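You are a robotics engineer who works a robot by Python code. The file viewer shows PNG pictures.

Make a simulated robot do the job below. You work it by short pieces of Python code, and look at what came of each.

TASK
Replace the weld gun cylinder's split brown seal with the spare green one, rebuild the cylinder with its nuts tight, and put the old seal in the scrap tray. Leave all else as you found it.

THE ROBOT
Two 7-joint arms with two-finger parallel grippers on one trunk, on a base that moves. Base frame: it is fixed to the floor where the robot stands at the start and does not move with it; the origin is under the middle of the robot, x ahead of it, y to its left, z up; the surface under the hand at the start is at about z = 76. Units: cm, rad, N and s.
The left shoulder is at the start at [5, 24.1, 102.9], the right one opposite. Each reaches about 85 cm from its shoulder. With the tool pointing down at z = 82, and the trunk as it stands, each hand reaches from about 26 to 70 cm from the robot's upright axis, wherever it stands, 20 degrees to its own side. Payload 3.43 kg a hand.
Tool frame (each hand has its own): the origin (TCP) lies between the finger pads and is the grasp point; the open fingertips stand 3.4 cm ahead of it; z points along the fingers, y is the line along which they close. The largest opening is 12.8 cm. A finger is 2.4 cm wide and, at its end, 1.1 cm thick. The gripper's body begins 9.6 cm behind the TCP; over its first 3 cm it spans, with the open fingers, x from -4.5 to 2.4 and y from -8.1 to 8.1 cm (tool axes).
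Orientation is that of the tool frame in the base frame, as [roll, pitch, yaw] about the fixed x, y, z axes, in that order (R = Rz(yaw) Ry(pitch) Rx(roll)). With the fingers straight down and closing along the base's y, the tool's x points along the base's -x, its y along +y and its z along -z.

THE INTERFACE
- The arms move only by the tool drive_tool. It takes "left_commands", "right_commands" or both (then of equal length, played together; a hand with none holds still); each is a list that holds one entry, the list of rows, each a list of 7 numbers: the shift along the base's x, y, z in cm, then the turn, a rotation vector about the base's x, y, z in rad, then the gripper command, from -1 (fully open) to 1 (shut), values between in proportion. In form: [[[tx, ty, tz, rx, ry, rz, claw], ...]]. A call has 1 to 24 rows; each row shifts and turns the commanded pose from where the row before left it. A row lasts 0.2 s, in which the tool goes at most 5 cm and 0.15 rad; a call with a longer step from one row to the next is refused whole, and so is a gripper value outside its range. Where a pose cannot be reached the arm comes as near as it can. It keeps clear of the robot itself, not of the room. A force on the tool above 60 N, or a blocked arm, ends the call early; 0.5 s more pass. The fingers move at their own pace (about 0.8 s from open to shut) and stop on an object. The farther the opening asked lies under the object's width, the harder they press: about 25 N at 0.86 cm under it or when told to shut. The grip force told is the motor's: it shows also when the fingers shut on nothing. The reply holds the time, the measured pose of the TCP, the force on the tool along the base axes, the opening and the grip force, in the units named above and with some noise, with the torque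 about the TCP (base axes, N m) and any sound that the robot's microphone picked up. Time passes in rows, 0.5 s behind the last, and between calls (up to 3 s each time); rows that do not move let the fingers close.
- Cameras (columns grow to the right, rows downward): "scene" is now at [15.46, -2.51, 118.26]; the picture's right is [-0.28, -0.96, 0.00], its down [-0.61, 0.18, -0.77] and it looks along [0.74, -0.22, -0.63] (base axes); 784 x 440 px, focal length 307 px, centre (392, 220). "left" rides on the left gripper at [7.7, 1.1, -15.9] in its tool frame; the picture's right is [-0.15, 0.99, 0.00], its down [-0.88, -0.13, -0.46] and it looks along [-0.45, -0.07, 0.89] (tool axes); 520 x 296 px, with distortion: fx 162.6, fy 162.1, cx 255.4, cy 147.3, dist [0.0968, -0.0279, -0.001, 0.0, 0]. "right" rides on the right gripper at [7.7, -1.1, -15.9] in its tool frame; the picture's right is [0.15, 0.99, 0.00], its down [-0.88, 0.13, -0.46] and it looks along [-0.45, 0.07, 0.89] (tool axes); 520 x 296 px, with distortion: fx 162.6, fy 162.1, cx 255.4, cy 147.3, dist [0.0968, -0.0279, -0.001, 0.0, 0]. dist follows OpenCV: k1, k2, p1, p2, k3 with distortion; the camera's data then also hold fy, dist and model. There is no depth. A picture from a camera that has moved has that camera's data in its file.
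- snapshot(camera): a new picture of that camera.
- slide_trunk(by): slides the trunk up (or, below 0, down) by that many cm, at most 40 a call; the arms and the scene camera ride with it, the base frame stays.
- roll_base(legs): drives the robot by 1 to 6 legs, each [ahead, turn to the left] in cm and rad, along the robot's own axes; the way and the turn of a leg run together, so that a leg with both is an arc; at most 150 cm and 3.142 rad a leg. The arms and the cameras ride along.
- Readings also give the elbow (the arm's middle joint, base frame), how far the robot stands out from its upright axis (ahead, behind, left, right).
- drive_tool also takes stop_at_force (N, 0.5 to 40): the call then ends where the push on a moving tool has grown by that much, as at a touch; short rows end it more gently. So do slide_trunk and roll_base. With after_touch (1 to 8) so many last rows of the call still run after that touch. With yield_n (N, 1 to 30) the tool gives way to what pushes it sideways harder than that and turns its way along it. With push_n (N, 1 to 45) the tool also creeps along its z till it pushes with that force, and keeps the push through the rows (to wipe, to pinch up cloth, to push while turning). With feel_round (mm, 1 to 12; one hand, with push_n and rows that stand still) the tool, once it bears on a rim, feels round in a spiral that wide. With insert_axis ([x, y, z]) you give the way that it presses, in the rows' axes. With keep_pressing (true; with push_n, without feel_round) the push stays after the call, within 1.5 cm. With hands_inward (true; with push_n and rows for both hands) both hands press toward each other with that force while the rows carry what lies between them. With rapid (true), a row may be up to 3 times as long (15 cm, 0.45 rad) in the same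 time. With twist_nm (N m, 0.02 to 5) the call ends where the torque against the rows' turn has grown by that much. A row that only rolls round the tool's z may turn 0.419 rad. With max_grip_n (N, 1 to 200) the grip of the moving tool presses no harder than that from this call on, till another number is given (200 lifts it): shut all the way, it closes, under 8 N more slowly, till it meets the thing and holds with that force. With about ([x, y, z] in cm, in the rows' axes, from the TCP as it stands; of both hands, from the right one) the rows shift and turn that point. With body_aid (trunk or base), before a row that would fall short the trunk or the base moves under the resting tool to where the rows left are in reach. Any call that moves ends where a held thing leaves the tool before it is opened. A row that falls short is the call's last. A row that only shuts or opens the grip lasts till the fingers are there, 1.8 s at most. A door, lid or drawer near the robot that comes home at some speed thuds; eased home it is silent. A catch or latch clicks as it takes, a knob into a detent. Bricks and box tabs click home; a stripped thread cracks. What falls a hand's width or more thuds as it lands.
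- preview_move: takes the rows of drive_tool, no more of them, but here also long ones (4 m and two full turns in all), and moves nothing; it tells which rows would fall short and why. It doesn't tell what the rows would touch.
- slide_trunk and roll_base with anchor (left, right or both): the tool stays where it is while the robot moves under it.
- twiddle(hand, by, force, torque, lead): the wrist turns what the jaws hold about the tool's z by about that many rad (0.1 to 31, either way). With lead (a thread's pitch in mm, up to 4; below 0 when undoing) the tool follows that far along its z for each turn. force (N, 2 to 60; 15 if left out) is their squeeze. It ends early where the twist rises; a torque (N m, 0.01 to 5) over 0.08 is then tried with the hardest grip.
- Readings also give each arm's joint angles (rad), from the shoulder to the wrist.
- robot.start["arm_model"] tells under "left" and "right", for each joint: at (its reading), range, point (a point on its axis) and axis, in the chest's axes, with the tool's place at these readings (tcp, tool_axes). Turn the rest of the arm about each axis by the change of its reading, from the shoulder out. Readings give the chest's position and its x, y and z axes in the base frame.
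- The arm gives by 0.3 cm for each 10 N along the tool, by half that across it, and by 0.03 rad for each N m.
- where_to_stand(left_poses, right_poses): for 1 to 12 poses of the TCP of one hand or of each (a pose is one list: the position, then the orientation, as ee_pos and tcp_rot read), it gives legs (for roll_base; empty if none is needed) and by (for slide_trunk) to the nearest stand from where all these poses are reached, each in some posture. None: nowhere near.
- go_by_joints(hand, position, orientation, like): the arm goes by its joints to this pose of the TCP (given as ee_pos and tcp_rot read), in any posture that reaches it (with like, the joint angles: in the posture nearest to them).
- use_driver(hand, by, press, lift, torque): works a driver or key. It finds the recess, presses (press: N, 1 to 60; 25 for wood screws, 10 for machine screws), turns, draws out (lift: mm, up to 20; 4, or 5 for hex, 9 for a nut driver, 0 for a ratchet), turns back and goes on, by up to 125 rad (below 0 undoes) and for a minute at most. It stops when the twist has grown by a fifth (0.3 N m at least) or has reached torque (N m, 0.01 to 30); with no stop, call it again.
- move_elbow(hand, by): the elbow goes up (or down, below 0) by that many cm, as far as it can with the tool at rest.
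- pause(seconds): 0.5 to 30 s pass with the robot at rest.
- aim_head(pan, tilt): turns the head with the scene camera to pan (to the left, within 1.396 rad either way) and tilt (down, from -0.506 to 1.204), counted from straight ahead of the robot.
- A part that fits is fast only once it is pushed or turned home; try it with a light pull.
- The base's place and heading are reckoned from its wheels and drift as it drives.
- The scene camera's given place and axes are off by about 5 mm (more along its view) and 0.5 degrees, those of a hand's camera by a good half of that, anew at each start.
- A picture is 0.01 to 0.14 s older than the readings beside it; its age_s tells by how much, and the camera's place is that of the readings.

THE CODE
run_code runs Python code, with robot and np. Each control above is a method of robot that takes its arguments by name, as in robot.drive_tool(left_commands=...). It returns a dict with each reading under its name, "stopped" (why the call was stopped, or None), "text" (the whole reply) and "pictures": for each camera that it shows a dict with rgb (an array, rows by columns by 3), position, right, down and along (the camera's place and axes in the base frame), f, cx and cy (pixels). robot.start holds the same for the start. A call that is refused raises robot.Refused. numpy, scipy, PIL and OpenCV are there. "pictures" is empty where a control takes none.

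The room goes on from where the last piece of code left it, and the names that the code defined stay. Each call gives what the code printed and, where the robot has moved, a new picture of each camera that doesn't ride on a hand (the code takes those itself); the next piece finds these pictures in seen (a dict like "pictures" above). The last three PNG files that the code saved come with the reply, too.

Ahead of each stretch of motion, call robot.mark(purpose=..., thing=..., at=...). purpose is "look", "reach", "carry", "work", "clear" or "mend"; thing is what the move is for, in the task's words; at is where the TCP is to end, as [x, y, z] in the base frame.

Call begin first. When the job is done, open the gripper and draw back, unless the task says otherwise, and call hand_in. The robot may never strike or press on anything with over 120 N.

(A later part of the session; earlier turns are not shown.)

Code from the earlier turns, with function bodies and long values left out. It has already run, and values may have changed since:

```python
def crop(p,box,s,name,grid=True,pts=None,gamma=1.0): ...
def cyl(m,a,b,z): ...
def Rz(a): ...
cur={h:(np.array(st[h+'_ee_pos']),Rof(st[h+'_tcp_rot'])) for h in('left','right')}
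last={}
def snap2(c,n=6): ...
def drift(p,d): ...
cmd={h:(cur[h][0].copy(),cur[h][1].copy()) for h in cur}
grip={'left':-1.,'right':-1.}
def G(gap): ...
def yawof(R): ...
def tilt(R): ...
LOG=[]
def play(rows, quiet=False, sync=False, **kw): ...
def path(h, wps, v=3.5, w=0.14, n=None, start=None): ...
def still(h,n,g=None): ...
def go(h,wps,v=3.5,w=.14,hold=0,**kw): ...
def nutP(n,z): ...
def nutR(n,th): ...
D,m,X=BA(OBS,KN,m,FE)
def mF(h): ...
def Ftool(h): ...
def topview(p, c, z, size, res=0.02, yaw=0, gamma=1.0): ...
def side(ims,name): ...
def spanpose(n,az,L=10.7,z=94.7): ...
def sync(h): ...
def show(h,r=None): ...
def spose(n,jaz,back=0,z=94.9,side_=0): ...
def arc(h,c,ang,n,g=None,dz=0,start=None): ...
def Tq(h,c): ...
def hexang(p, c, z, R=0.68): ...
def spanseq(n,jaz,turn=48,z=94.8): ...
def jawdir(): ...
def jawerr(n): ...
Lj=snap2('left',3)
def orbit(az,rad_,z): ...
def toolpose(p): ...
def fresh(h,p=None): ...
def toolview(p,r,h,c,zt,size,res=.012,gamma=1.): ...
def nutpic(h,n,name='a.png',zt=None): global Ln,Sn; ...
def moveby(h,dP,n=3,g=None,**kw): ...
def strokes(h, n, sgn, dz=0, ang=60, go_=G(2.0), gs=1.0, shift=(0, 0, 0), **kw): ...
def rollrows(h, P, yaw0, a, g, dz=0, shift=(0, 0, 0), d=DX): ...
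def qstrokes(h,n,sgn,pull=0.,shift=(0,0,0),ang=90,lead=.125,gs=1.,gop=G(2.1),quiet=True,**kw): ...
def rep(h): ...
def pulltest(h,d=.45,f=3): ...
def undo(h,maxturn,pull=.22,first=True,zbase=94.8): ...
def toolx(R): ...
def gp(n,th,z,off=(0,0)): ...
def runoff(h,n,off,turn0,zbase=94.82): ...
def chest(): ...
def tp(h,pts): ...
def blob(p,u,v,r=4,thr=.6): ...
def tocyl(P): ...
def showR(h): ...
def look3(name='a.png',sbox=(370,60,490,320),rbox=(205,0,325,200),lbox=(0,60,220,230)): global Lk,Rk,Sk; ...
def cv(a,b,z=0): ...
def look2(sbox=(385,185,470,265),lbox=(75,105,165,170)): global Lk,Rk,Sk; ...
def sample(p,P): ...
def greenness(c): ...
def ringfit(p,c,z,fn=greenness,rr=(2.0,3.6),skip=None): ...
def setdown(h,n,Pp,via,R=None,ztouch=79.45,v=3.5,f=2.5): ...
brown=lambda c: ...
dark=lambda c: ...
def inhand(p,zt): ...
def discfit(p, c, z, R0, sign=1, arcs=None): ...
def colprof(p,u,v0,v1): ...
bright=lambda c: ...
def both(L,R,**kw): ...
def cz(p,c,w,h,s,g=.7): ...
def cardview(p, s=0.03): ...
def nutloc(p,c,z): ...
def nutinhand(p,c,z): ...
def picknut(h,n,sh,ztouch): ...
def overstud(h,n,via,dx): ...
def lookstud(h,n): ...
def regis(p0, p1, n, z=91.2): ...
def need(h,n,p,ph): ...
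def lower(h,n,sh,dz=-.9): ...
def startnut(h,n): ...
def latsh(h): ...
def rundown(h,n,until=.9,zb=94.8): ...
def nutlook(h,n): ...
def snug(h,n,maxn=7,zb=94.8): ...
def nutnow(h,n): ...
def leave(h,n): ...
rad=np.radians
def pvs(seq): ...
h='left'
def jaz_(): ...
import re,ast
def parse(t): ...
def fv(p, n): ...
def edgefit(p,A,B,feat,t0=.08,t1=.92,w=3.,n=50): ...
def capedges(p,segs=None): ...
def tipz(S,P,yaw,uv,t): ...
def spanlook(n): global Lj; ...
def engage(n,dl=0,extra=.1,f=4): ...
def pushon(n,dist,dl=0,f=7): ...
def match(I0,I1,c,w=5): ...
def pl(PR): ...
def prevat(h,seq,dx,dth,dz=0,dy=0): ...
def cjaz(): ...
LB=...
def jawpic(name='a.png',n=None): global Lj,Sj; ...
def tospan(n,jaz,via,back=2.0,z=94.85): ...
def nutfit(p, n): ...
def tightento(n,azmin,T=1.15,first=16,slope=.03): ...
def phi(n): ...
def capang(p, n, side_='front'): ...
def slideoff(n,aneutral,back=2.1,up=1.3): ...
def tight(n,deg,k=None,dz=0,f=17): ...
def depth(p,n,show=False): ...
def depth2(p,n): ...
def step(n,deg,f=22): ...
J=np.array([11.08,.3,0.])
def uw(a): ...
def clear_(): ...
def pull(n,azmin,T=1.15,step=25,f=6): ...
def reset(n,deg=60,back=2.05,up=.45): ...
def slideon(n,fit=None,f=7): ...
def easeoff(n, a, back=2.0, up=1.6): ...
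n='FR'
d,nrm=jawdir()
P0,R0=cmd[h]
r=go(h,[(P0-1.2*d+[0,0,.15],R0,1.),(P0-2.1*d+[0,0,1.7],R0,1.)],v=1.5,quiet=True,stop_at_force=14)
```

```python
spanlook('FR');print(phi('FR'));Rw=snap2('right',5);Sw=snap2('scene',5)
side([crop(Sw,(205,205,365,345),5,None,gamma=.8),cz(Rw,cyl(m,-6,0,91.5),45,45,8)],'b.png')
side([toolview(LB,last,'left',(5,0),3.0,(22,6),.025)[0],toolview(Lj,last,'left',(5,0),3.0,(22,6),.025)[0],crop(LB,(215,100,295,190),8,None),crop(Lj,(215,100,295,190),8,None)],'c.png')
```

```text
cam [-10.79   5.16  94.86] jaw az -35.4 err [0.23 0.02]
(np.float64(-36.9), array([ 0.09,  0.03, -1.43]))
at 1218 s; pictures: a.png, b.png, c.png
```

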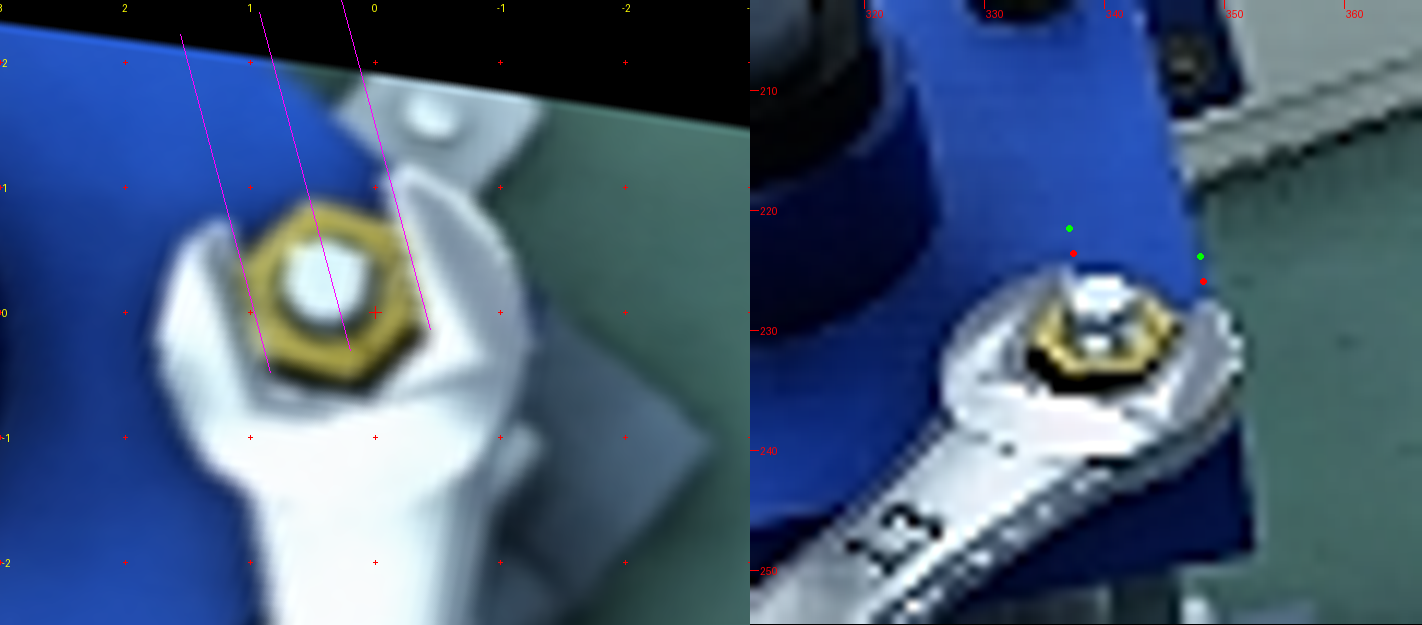

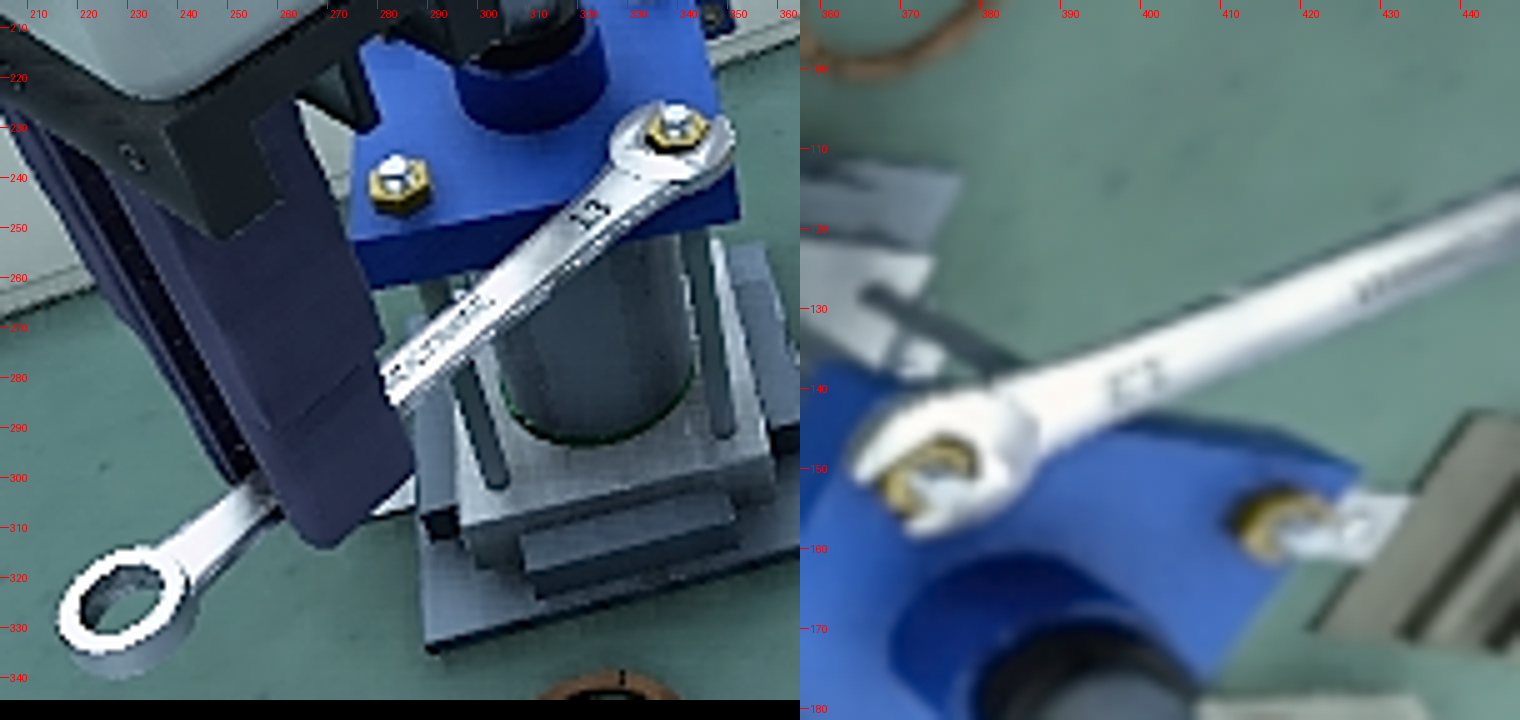

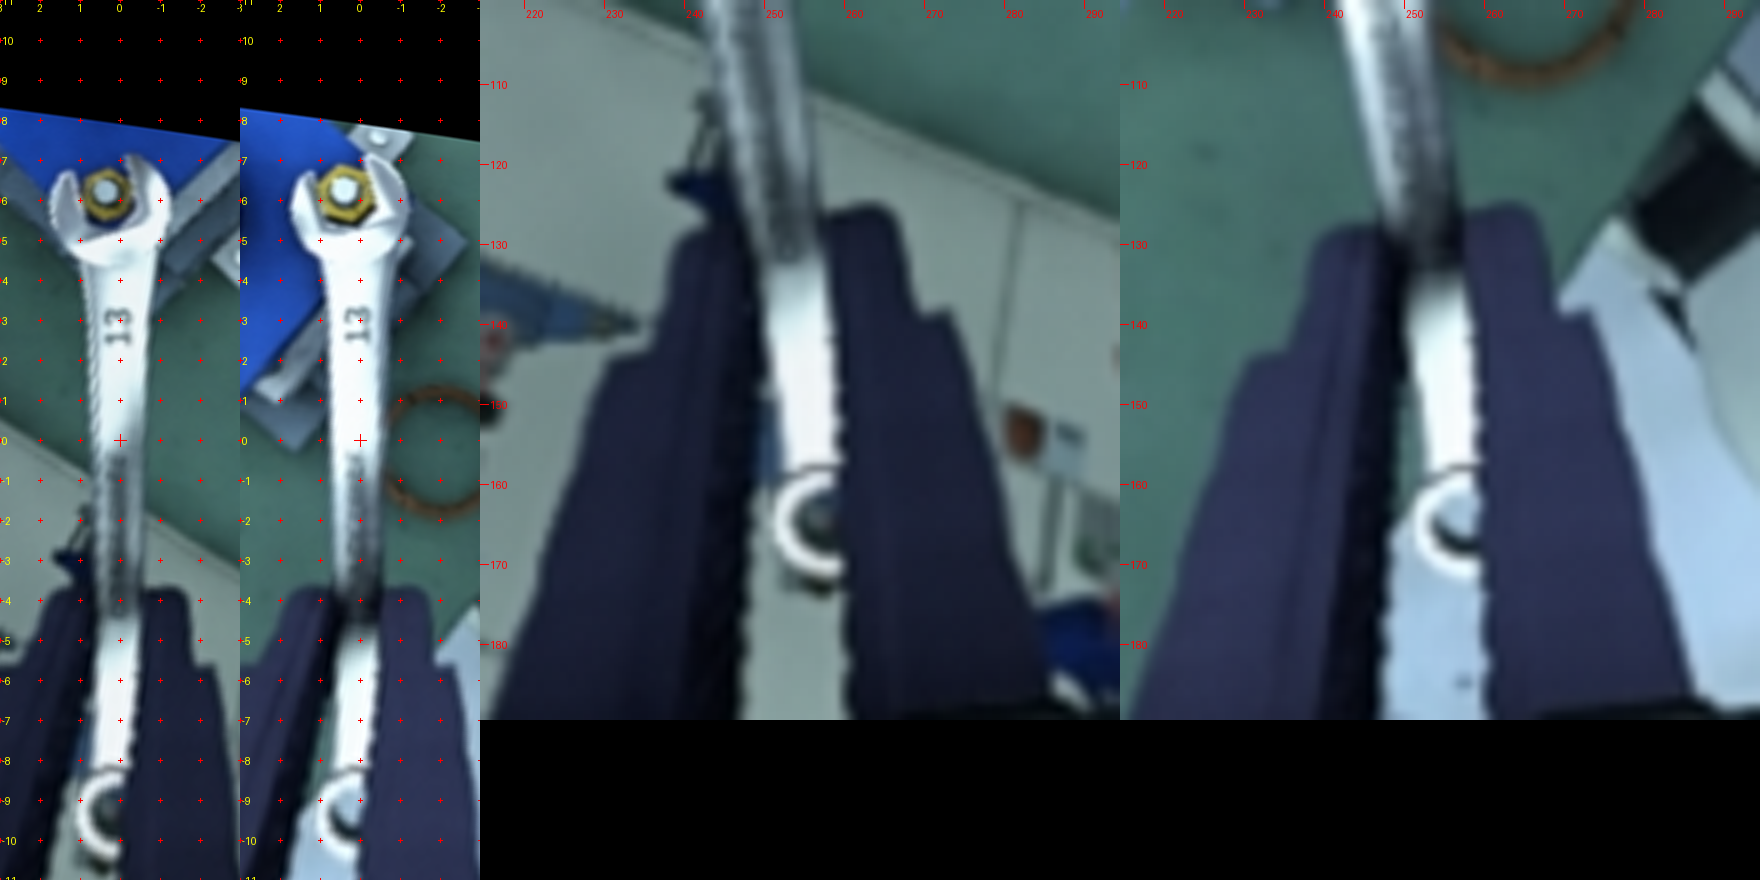

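```python
c=cmd[h][0]+Rz(rad(yawof(cmd[h][1])))@J
r=play({h:arc(h,c,rad(-1.4),1)+still(h,2,1.)},quiet=True);print(Tq(h,nutP('FR',0)));showR(h)
d,nrm=jawdir();P0,R0=cmd[h]
r=go(h,[(P0-1.2*d+[0,0,.15],R0,1.),(P0-2.0*d+[0,0,1.7],R0,1.)],v=1.2,quiet=True,stop_at_force=16);showR(h)
spanlook('FR')
```

```text
-0.01970109839586176
t1218.9 l cyl[-10.53   5.37  94.77] dP[ 0.1  -0.01  0.06] dR[-0.08  0.38  0.14] Fcyl[0.55 0.45 0.67] Mcyl[-0.1  -0.16  0.1 ] gap1.19 gf25.2  
t1220.7 l cyl[-12.24   6.56  96.4 ] dP[-0.01 -0.02 -0.01] dR[ 0.14  0.47 -0.09] Fcyl[ 0.78  0.6  -0.5 ] Mcyl[0.04 0.01 0.01] gap1.19 gf24.9  
cam [-12.18   6.58  96.51] jaw az -37.2 err [2.27 0.06]
at 1221 s; pictures: scene, a.png
```

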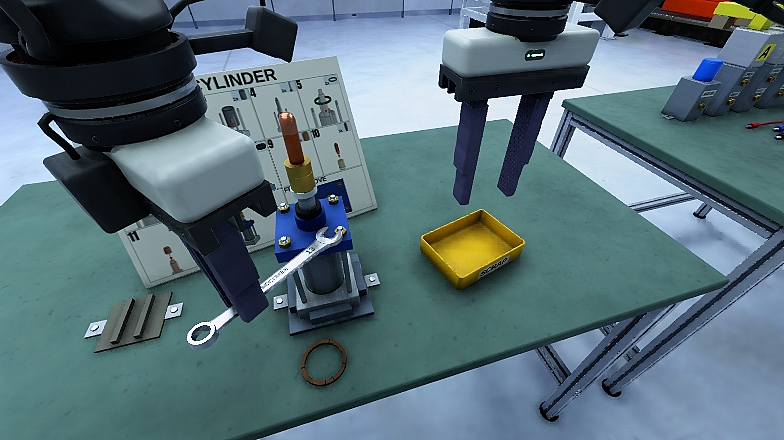

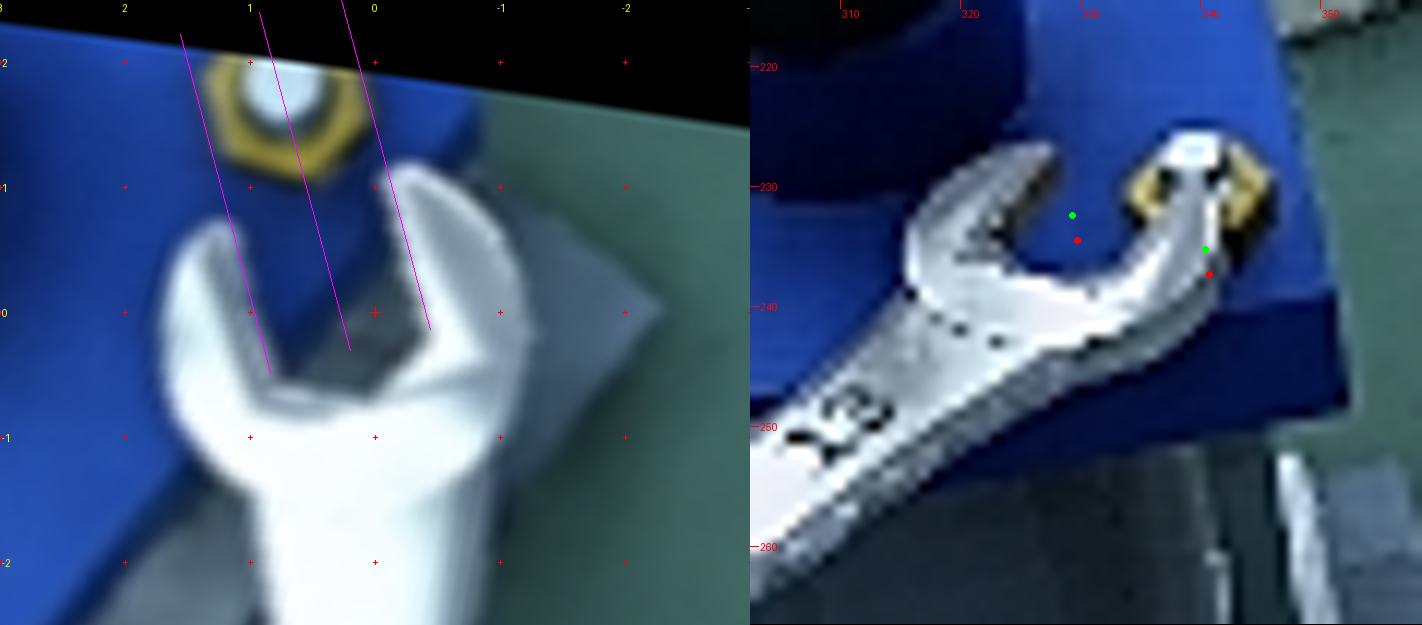

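```python
J=np.array([11.08,.27,0.]);ZS=95.2
tospan('FL',-58,[spose('FL',-48,3.6,96.9,side_=-2.)],z=95.2);print(phi('FL'))
```

```text
t1222.4 l cyl[-7.82 15.47 95.27] dP[ 0.04 -0.05  0.07] dR[ 0.29  0.24 -0.19] Fcyl[-0.28 -0.38 -1.46] Mcyl[0.06 0.02 0.02] gap1.19 gf24.9  
cam [-7.9  15.51 95.39] jaw az -58.3 err [2.02 0.1 ]
(np.float64(-60.6), array([ 2.07,  0.05, -2.37]))
at 1222 s; pictures: scene, a.png
```

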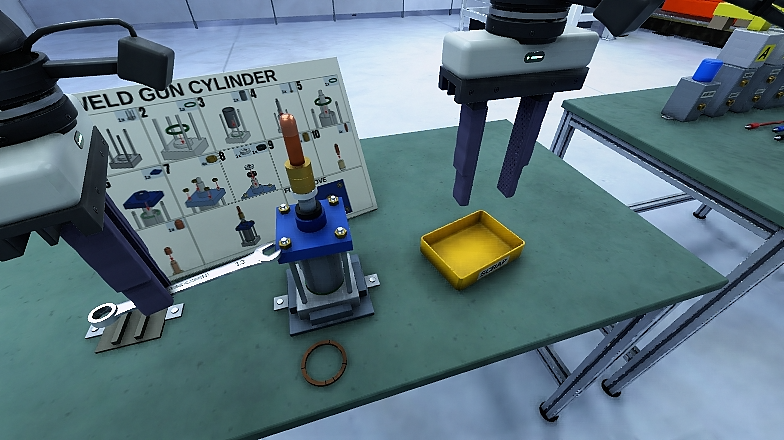

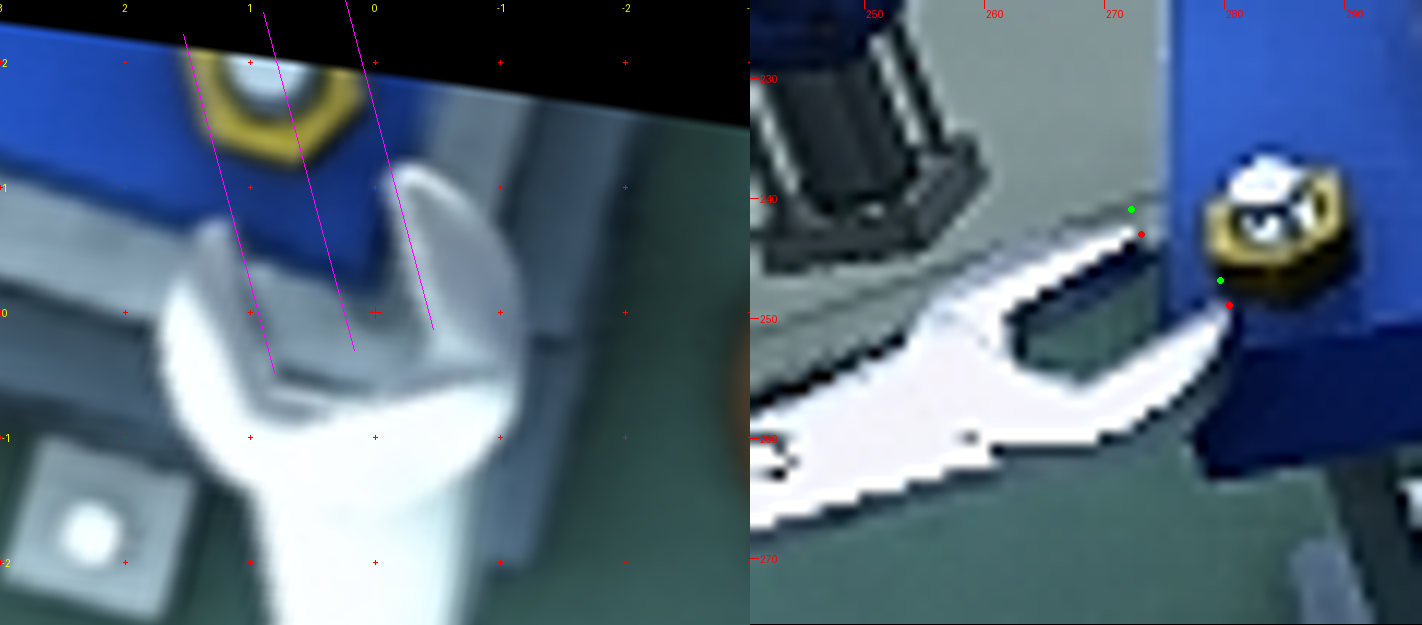

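```python
n='FL';ZS=95.33
robot.mark(purpose='work',thing='front left nut, with the spanner',at=[float(x) for x in spose(n,-70,0,95.2)[0]])
ft=slideon(n,(2.09,.05,-2.))
if abs(ft[0])<.25:
    print(phi(n));T=step(n,7.5,f=20)
```

```text
t1224.4 l cyl[-6.37 13.85 95.2 ] dP[-0.04  0.01  0.06] dR[ 0.6   0.43 -0.08] Fcyl[-0.76  3.11  0.  ] Mcyl[ 0.07  0.05 -0.02] gap1.19 gf24.9  
cam [-6.46 13.89 95.35] jaw az -60.0 err [-0.03  0.05]
nut in jaw [0.04 0.03 1.08]
(np.float64(-59.0), array([0.04, 0.03, 1.08]))
jaw az -64.7 Tq -1.34 t1225.8 l cyl[-5.83 13.88 95.29] dP[0. 0. 0.] dR[0. 0. 0.] Fcyl[-6.87 -1.37 -0.5 ] Mcyl[-0.06  0.11  0.58] gap1.28 gf24.4 stopped in row 4 (left hand): the force on the tool changed by as much as was as 
   T 1.34 nut (np.float64(-59.0), array([0.1 , 0.48, 5.45]))
at 1226 s; pictures: scene, a.png
```

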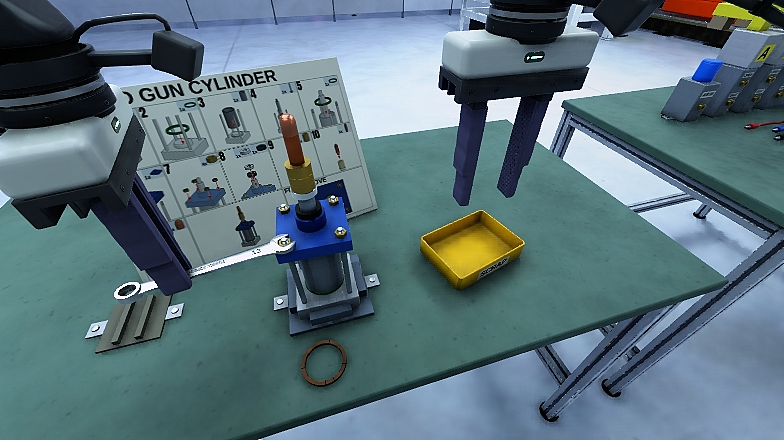

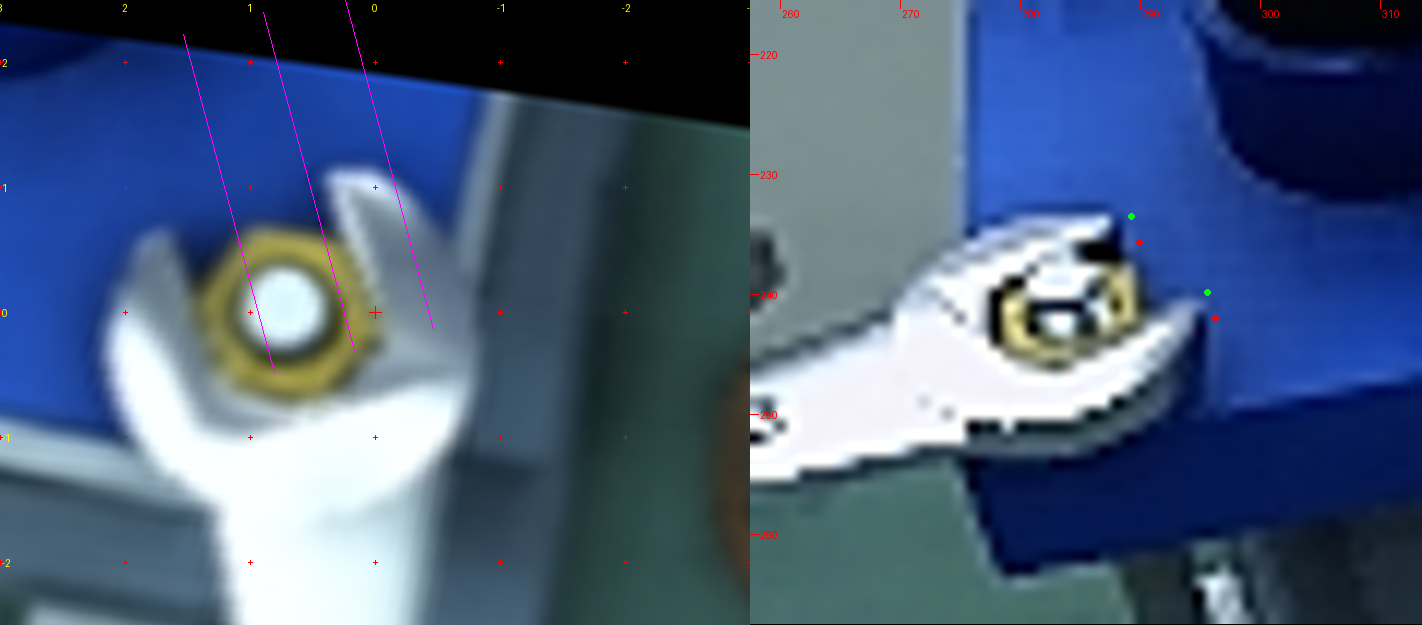

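```python
ps=[snap2('left',1) for _ in range(3)]
side([toolview(p,last,'left',(11,.5),3.4,(3.2,3.6),.008)[0] for p in ps],'a.png')
ss=[snap2('scene',1) for _ in range(3)]
side([cz(s,nutP('FL',91.8),18,16,13) for s in ss],'b.png')
```

```text
at 1226 s; pictures: a.png, b.png
```

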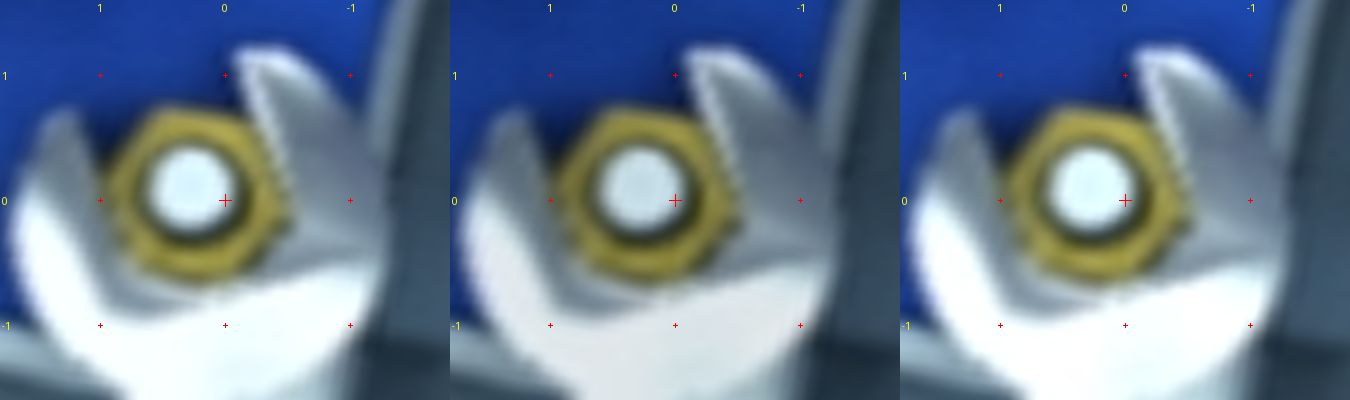

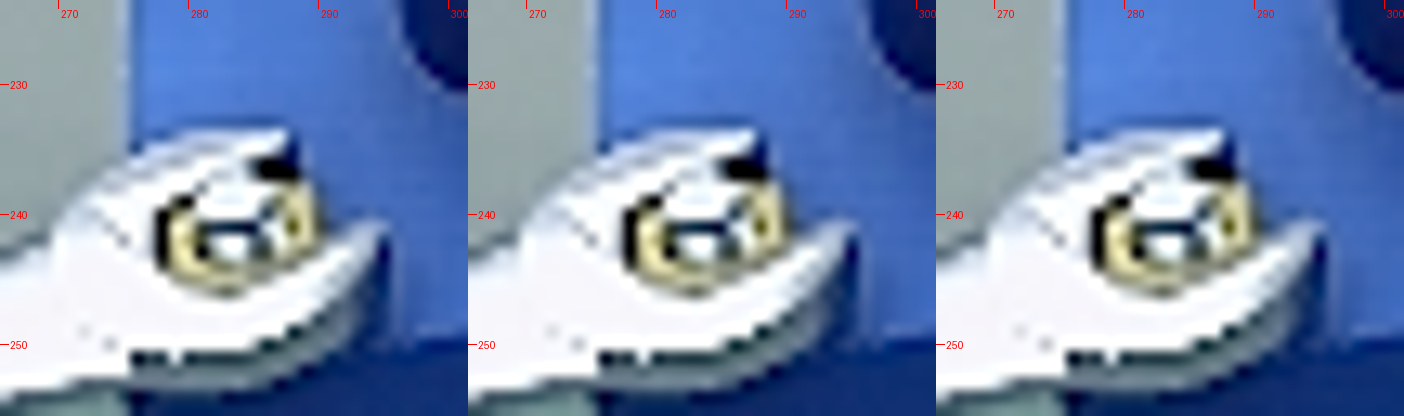

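```python
if easeoff('FL',-59.):
    tospan('BR',-121,[spose('BL',-85,3.2,97.1),spose('BL',-120,2.6,97.1),spose('BR',-121,4.6,97.0,side_=.6)],z=95.2);print(phi('BR'))
```

```text
Tq -0.06 t1227.0 l cyl[-6.53 14.04 95.28] dP[ 0.09  0.12 -0.01] dR[ 0.08 -0.07 -0.97] Fcyl[-0.87 -1.21 -1.13] Mcyl[ 0.04  0.02 -0.07] gap1.21 gf24.8  
t1228.6 l cyl[-7.52 15.85 96.8 ] dP[ 0.13  0.26 -0.09] dR[-0.03 -0.1  -0.97] Fcyl[-0.36  0.22 -0.4 ] Mcyl[ 0.05 -0.01  0.  ] gap1.21 gf24.6  
t1231.7 l cyl[12.27  6.36 94.92] dP[ 0.16  0.06 -0.28] dR[-0.36 -0.42 -0.73] Fcyl[-0.31  0.16 -1.03] Mcyl[-0.    0.02  0.01] gap1.21 gf25.6  
cam [12.06  6.33 95.22] jaw az -121.8 err [2.03 0.24]
(np.float64(-120.5), array([2.29, 0.07, 1.24]))
at 1232 s; pictures: scene, a.png
```

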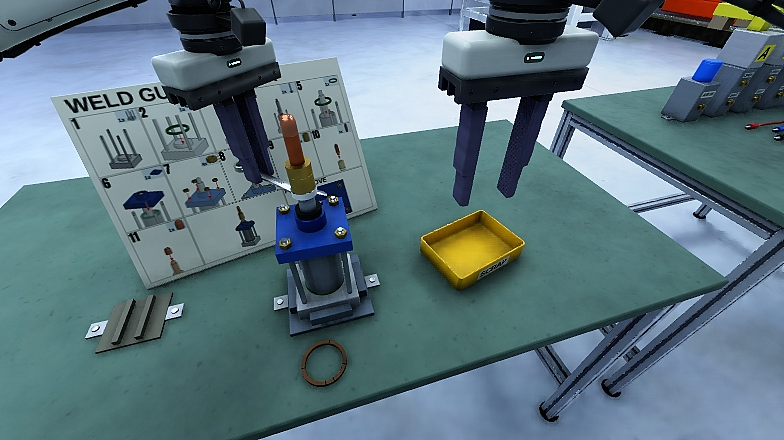

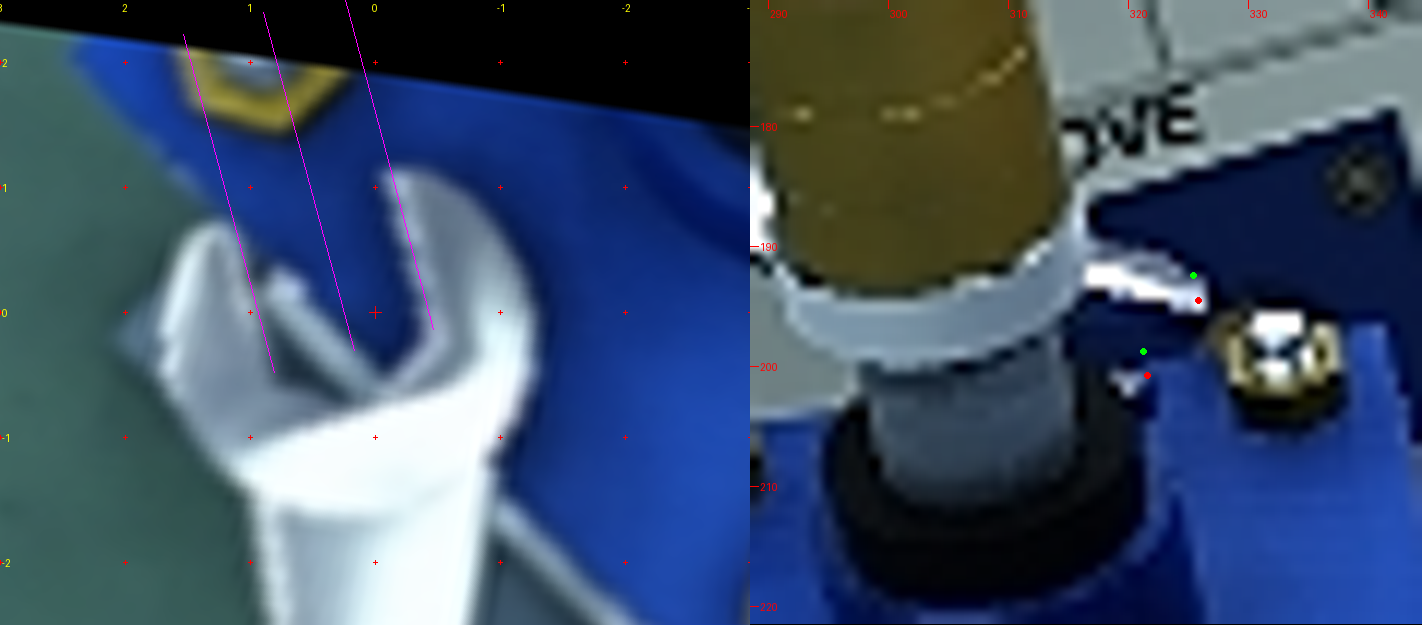

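```python
n='BR';ZS=95.25
robot.mark(purpose='work',thing='back right nut, with the spanner',at=[float(x) for x in spose(n,-130,0,95.1)[0]])
ft=slideon(n,(2.2,.06,0.))
if abs(ft[0])<.25:
    print(phi(n));T=step(n,6.,f=16)
```

```text
t1233.9 l cyl[11.2   4.55 95.06] dP[ 0.22  0.19 -0.17] dR[-0.44 -0.42 -0.73] Fcyl[ 0.29  0.48 -1.2 ] Mcyl[ 0.02 -0.05  0.06] gap1.21 gf24.6  
cam [11.1   4.5  95.15] jaw az -121.6 err [-0.04  0.06]
nut in jaw [ 0.07  0.04 -0.11]
(np.float64(-121.7), array([ 0.07,  0.04, -0.11]))
jaw az -127.0 Tq -0.69 t1235.1 l cyl[11.74  3.79 94.97] dP[-0.03  0.29 -0.26] dR[-0.17  0.16 -0.  ] Fcyl[-1.92  2.34 -2.06] Mcyl[0.03 0.04 0.36] gap1.22 gf25.1  
   T 0.69 nut (np.float64(-123.0), array([0.07, 0.14, 3.97]))
at 1235 s; pictures: scene, a.png
```

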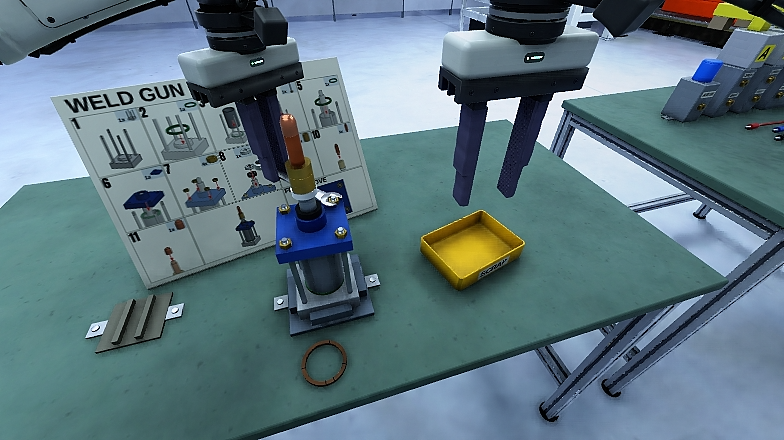

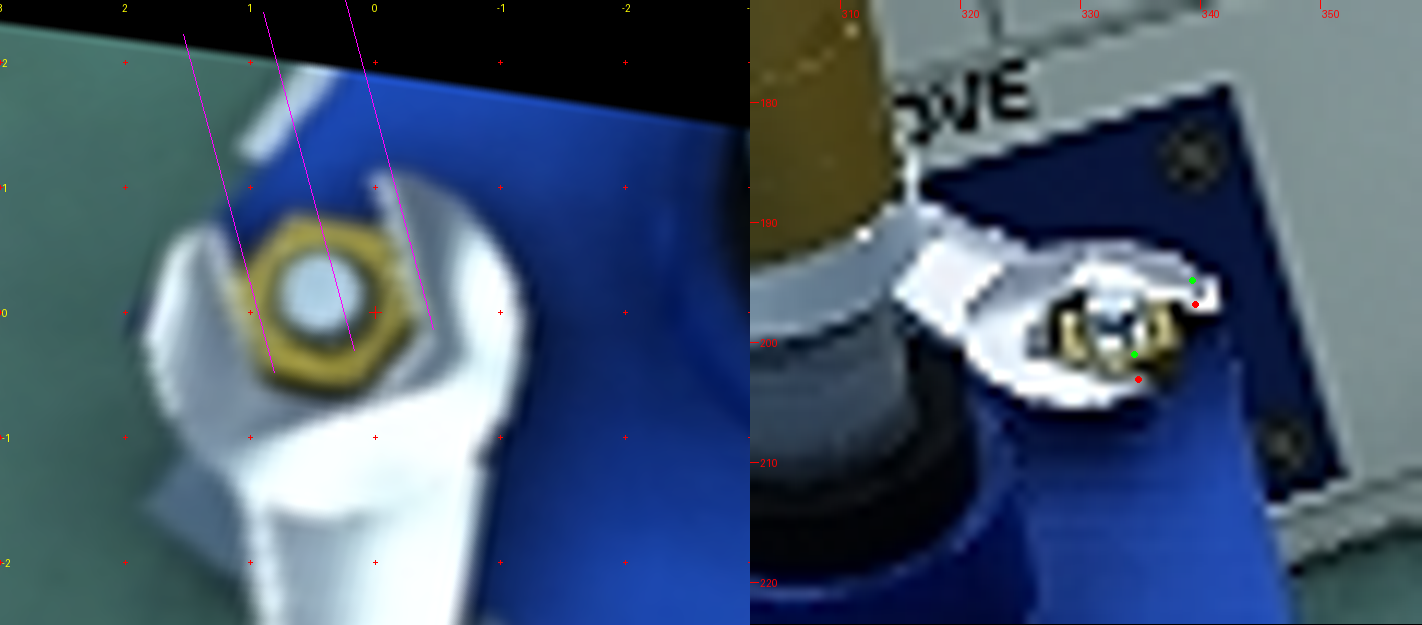

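```python
T=step(n,4.,f=16)
```

```text
jaw az -129.5 Tq -2.55 t1236.6 l cyl[11.84  3.69 95.08] dP[0. 0. 0.] dR[0. 0. 0.] Fcyl[-13.37  11.98  -0.94] Mcyl[0.01 0.12 0.59] gap1.28 gf25.2 stopped in row 5 (left hand): the force on the tool changed by as much as was as 
   T 2.55 nut (np.float64(-123.6), array([0.13, 0.55, 5.71]))
at 1237 s; pictures: scene, a.png
```

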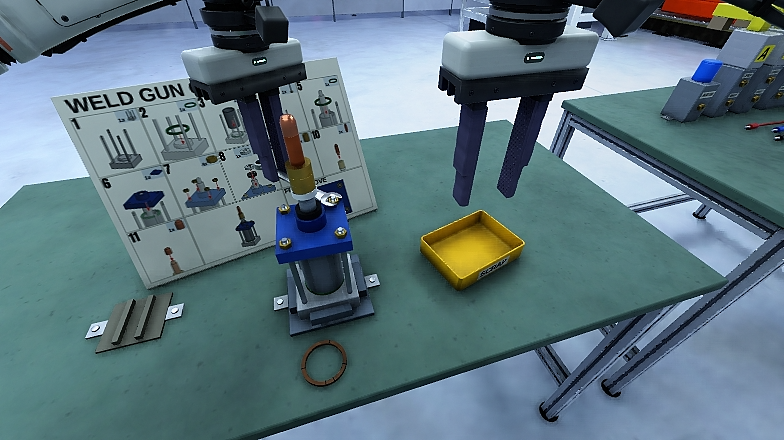

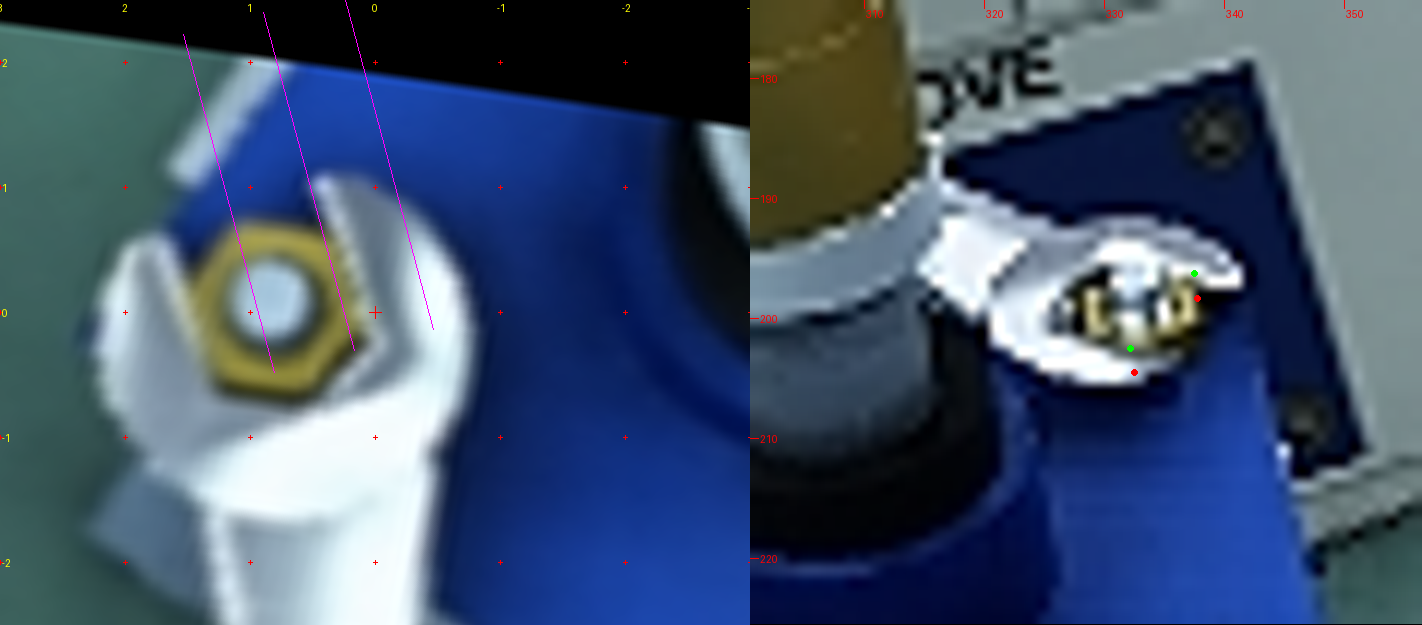

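```python
if easeoff('BR',-123.):
    tospan('FR',23,[spose('BL',-115,2.8,97.1),spose('BL',-65,3.2,97.1),spose('FL',-38,3,97.1),spose('FL',0,3.5,97.1)],z=95.15);print(phi('FR'))
```

```text
Tq 0.03 t1237.9 l cyl[11.44  4.12 95.01] dP[ 0.03 -0.24 -0.07] dR[-0.21 -0.34 -1.25] Fcyl[-0.41  0.38 -0.22] Mcyl[-0.02  0.07 -0.09] gap1.2 gf25.7  
t1239.5 l cyl[12.63  5.79 96.64] dP[ 0.18 -0.2  -0.04] dR[-0.14 -0.5  -1.08] Fcyl[ 0.73  0.8  -0.1 ] Mcyl[ 0.03 -0.02  0.03] gap1.2 gf24.8  
t1244.9 l cyl[-16.1   -5.98  95.05] dP[-0.02 -0.09 -0.1 ] dR[ 0.2   0.08 -1.15] Fcyl[ 0.81  0.2  -0.8 ] Mcyl[-0.02  0.07  0.03] gap1.2 gf25.0  
cam [-16.1   -6.16  95.13] jaw az 21.9 err [2.16 0.48]
(np.float64(21.0), array([ 1.97,  0.48, -0.9 ]))
at 1245 s; pictures: scene, a.png
```

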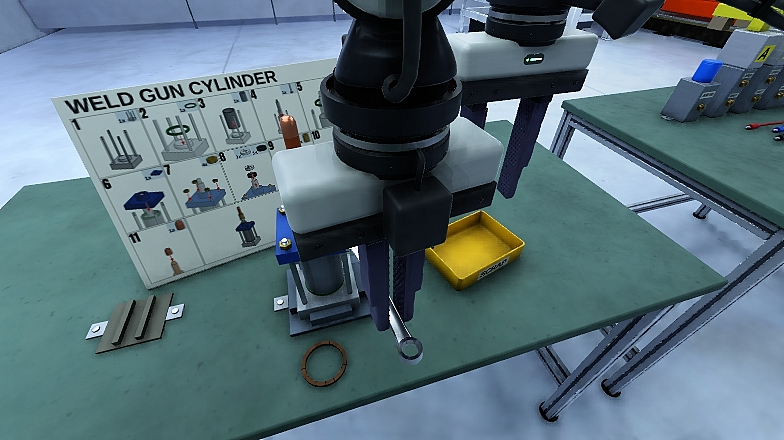

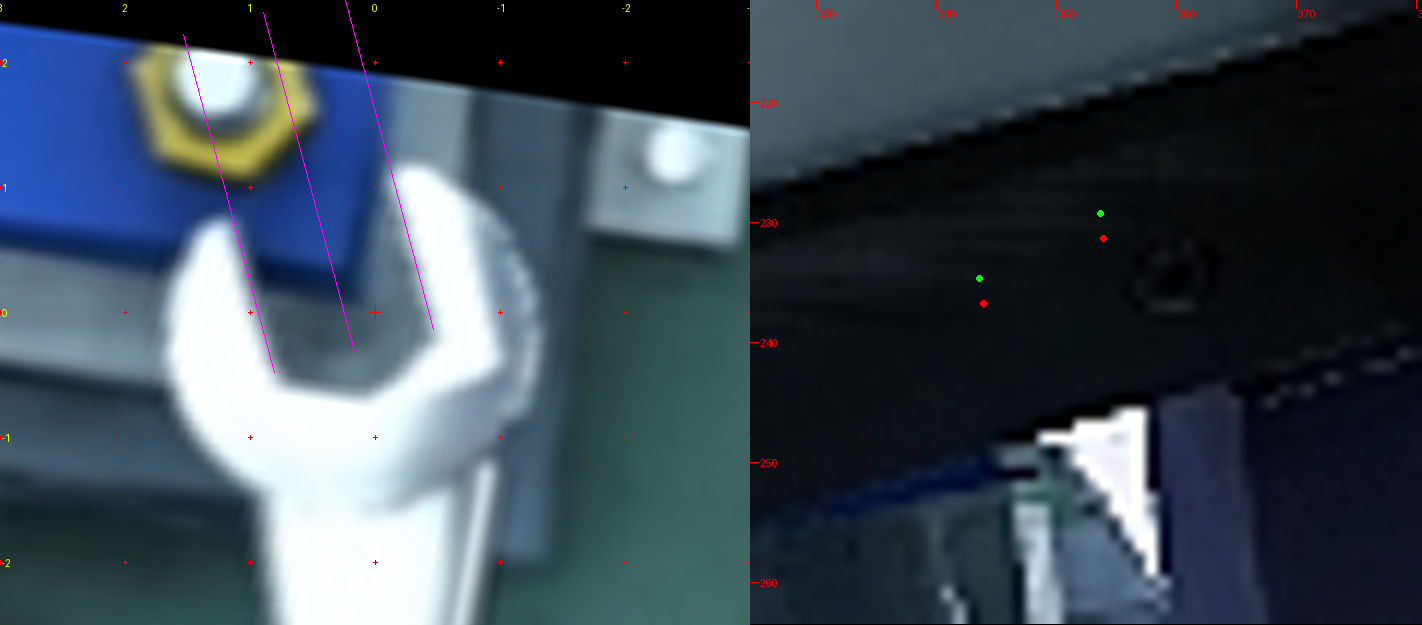

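```python
import inspect
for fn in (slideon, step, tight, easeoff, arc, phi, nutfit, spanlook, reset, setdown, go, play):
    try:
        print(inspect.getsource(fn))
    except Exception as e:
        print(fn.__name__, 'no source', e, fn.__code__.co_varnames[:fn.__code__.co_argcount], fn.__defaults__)
print(tocyl(cur('left')[0]), jaz_(), grip)
```

```text
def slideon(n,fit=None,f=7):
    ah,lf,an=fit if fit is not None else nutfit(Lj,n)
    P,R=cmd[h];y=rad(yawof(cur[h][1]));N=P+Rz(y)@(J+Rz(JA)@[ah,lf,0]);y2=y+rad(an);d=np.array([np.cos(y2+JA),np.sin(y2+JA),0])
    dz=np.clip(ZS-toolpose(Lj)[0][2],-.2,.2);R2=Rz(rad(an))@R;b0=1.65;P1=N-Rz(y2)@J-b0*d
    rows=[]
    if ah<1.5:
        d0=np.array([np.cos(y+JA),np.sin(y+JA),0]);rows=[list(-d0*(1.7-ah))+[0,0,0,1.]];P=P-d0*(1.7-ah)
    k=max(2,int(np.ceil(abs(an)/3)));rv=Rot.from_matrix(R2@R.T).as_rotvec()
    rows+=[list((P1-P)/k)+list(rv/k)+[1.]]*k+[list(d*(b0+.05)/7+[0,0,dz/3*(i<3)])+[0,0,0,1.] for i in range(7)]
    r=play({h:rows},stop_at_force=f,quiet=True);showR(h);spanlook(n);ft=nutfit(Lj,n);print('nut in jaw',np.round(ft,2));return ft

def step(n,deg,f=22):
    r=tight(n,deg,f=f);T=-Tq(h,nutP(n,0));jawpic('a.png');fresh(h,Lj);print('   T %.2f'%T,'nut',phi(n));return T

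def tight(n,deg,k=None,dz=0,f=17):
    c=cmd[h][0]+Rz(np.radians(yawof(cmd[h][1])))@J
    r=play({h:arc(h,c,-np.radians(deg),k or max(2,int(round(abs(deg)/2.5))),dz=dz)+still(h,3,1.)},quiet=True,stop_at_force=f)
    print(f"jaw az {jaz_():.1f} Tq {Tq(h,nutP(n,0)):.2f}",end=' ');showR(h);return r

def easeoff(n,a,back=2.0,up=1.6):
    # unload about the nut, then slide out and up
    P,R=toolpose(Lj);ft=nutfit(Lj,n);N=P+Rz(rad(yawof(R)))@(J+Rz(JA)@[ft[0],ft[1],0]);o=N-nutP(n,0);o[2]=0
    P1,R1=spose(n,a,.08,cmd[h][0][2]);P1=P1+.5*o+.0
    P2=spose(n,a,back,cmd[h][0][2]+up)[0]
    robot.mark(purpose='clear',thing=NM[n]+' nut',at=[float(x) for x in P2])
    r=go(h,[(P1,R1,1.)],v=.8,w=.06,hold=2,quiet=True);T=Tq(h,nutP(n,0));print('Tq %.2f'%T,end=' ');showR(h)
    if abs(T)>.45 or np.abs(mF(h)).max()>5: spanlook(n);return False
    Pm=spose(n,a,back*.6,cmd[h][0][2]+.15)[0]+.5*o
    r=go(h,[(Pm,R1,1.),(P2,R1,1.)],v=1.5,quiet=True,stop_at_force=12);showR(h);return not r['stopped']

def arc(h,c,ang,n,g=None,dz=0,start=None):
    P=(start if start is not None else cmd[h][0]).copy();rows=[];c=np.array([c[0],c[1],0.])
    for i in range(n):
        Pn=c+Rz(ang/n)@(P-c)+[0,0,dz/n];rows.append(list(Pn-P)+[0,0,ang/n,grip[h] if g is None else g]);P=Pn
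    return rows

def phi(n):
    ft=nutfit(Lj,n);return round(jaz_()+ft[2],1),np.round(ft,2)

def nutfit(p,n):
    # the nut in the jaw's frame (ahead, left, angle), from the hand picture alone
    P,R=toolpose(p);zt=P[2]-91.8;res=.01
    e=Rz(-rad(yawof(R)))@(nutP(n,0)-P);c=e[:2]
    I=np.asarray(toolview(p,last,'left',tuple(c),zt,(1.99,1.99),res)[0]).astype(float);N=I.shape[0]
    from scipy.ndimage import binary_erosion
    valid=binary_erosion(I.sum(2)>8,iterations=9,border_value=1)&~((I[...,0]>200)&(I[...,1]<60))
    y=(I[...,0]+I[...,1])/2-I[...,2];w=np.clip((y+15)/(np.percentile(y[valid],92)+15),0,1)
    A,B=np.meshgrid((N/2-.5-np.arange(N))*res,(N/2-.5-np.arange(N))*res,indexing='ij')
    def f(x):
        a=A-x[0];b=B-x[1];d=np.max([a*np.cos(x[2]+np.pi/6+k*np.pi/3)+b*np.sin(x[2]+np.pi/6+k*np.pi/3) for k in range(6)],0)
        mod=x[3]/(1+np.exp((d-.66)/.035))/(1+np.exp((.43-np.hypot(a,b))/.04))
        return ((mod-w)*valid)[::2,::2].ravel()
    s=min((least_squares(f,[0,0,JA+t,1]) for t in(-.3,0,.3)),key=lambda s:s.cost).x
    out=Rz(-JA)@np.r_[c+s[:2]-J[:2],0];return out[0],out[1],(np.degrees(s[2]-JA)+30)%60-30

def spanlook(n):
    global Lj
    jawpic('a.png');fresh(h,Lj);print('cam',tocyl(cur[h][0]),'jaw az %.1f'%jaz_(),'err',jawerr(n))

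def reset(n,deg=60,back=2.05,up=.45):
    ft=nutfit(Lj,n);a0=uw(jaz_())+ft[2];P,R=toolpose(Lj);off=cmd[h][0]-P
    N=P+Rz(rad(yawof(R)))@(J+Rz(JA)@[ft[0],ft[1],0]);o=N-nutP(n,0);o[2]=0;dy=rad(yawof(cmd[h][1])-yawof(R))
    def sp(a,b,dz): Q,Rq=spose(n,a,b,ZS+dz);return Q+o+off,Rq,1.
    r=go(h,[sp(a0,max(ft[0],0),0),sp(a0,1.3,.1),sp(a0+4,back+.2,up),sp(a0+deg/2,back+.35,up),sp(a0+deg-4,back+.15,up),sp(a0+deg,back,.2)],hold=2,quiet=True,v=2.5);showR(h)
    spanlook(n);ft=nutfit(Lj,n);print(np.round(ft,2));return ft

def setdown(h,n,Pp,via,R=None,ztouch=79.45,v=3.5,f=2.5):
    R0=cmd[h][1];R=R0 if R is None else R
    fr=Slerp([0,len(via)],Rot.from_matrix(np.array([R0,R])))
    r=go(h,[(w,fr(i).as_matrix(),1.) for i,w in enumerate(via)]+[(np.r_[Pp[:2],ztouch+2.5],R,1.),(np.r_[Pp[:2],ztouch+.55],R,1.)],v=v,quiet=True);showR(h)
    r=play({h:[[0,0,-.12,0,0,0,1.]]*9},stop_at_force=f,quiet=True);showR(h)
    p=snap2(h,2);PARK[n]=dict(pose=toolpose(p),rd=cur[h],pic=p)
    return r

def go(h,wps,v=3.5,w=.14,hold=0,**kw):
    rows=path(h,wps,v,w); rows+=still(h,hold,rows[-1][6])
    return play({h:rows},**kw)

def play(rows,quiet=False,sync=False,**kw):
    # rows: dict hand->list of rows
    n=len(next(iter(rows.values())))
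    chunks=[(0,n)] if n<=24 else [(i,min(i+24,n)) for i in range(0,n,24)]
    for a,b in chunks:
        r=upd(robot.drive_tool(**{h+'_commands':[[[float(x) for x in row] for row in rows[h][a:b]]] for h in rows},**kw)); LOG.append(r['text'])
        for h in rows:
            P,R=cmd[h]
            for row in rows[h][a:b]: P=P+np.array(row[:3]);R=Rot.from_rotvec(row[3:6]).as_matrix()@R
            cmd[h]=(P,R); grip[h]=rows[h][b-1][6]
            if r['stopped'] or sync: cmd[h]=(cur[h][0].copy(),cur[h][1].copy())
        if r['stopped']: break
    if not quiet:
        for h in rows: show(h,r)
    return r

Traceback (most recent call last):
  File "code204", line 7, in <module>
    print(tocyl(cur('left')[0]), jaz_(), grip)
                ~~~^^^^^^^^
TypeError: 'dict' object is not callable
at 1245 s; pictures: none, as the robot has not moved
```

```python
n='FR'; h='left'
print(ZS, tocyl(cur[h][0]), jaz_(), grip)
spanlook(n); ft=nutfit(Lj,n); print(np.round(ft,2))
```

```text
95.25 [-16.1   -6.16  95.13] 21.93246930342525 {'left': np.float64(1.0), 'right': np.float64(0.21875)}
cam [-16.1   -6.16  95.13] jaw az 21.9 err [2.16 0.48]
[ 1.97  0.48 -0.42]
at 1245 s; pictures: a.png
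```

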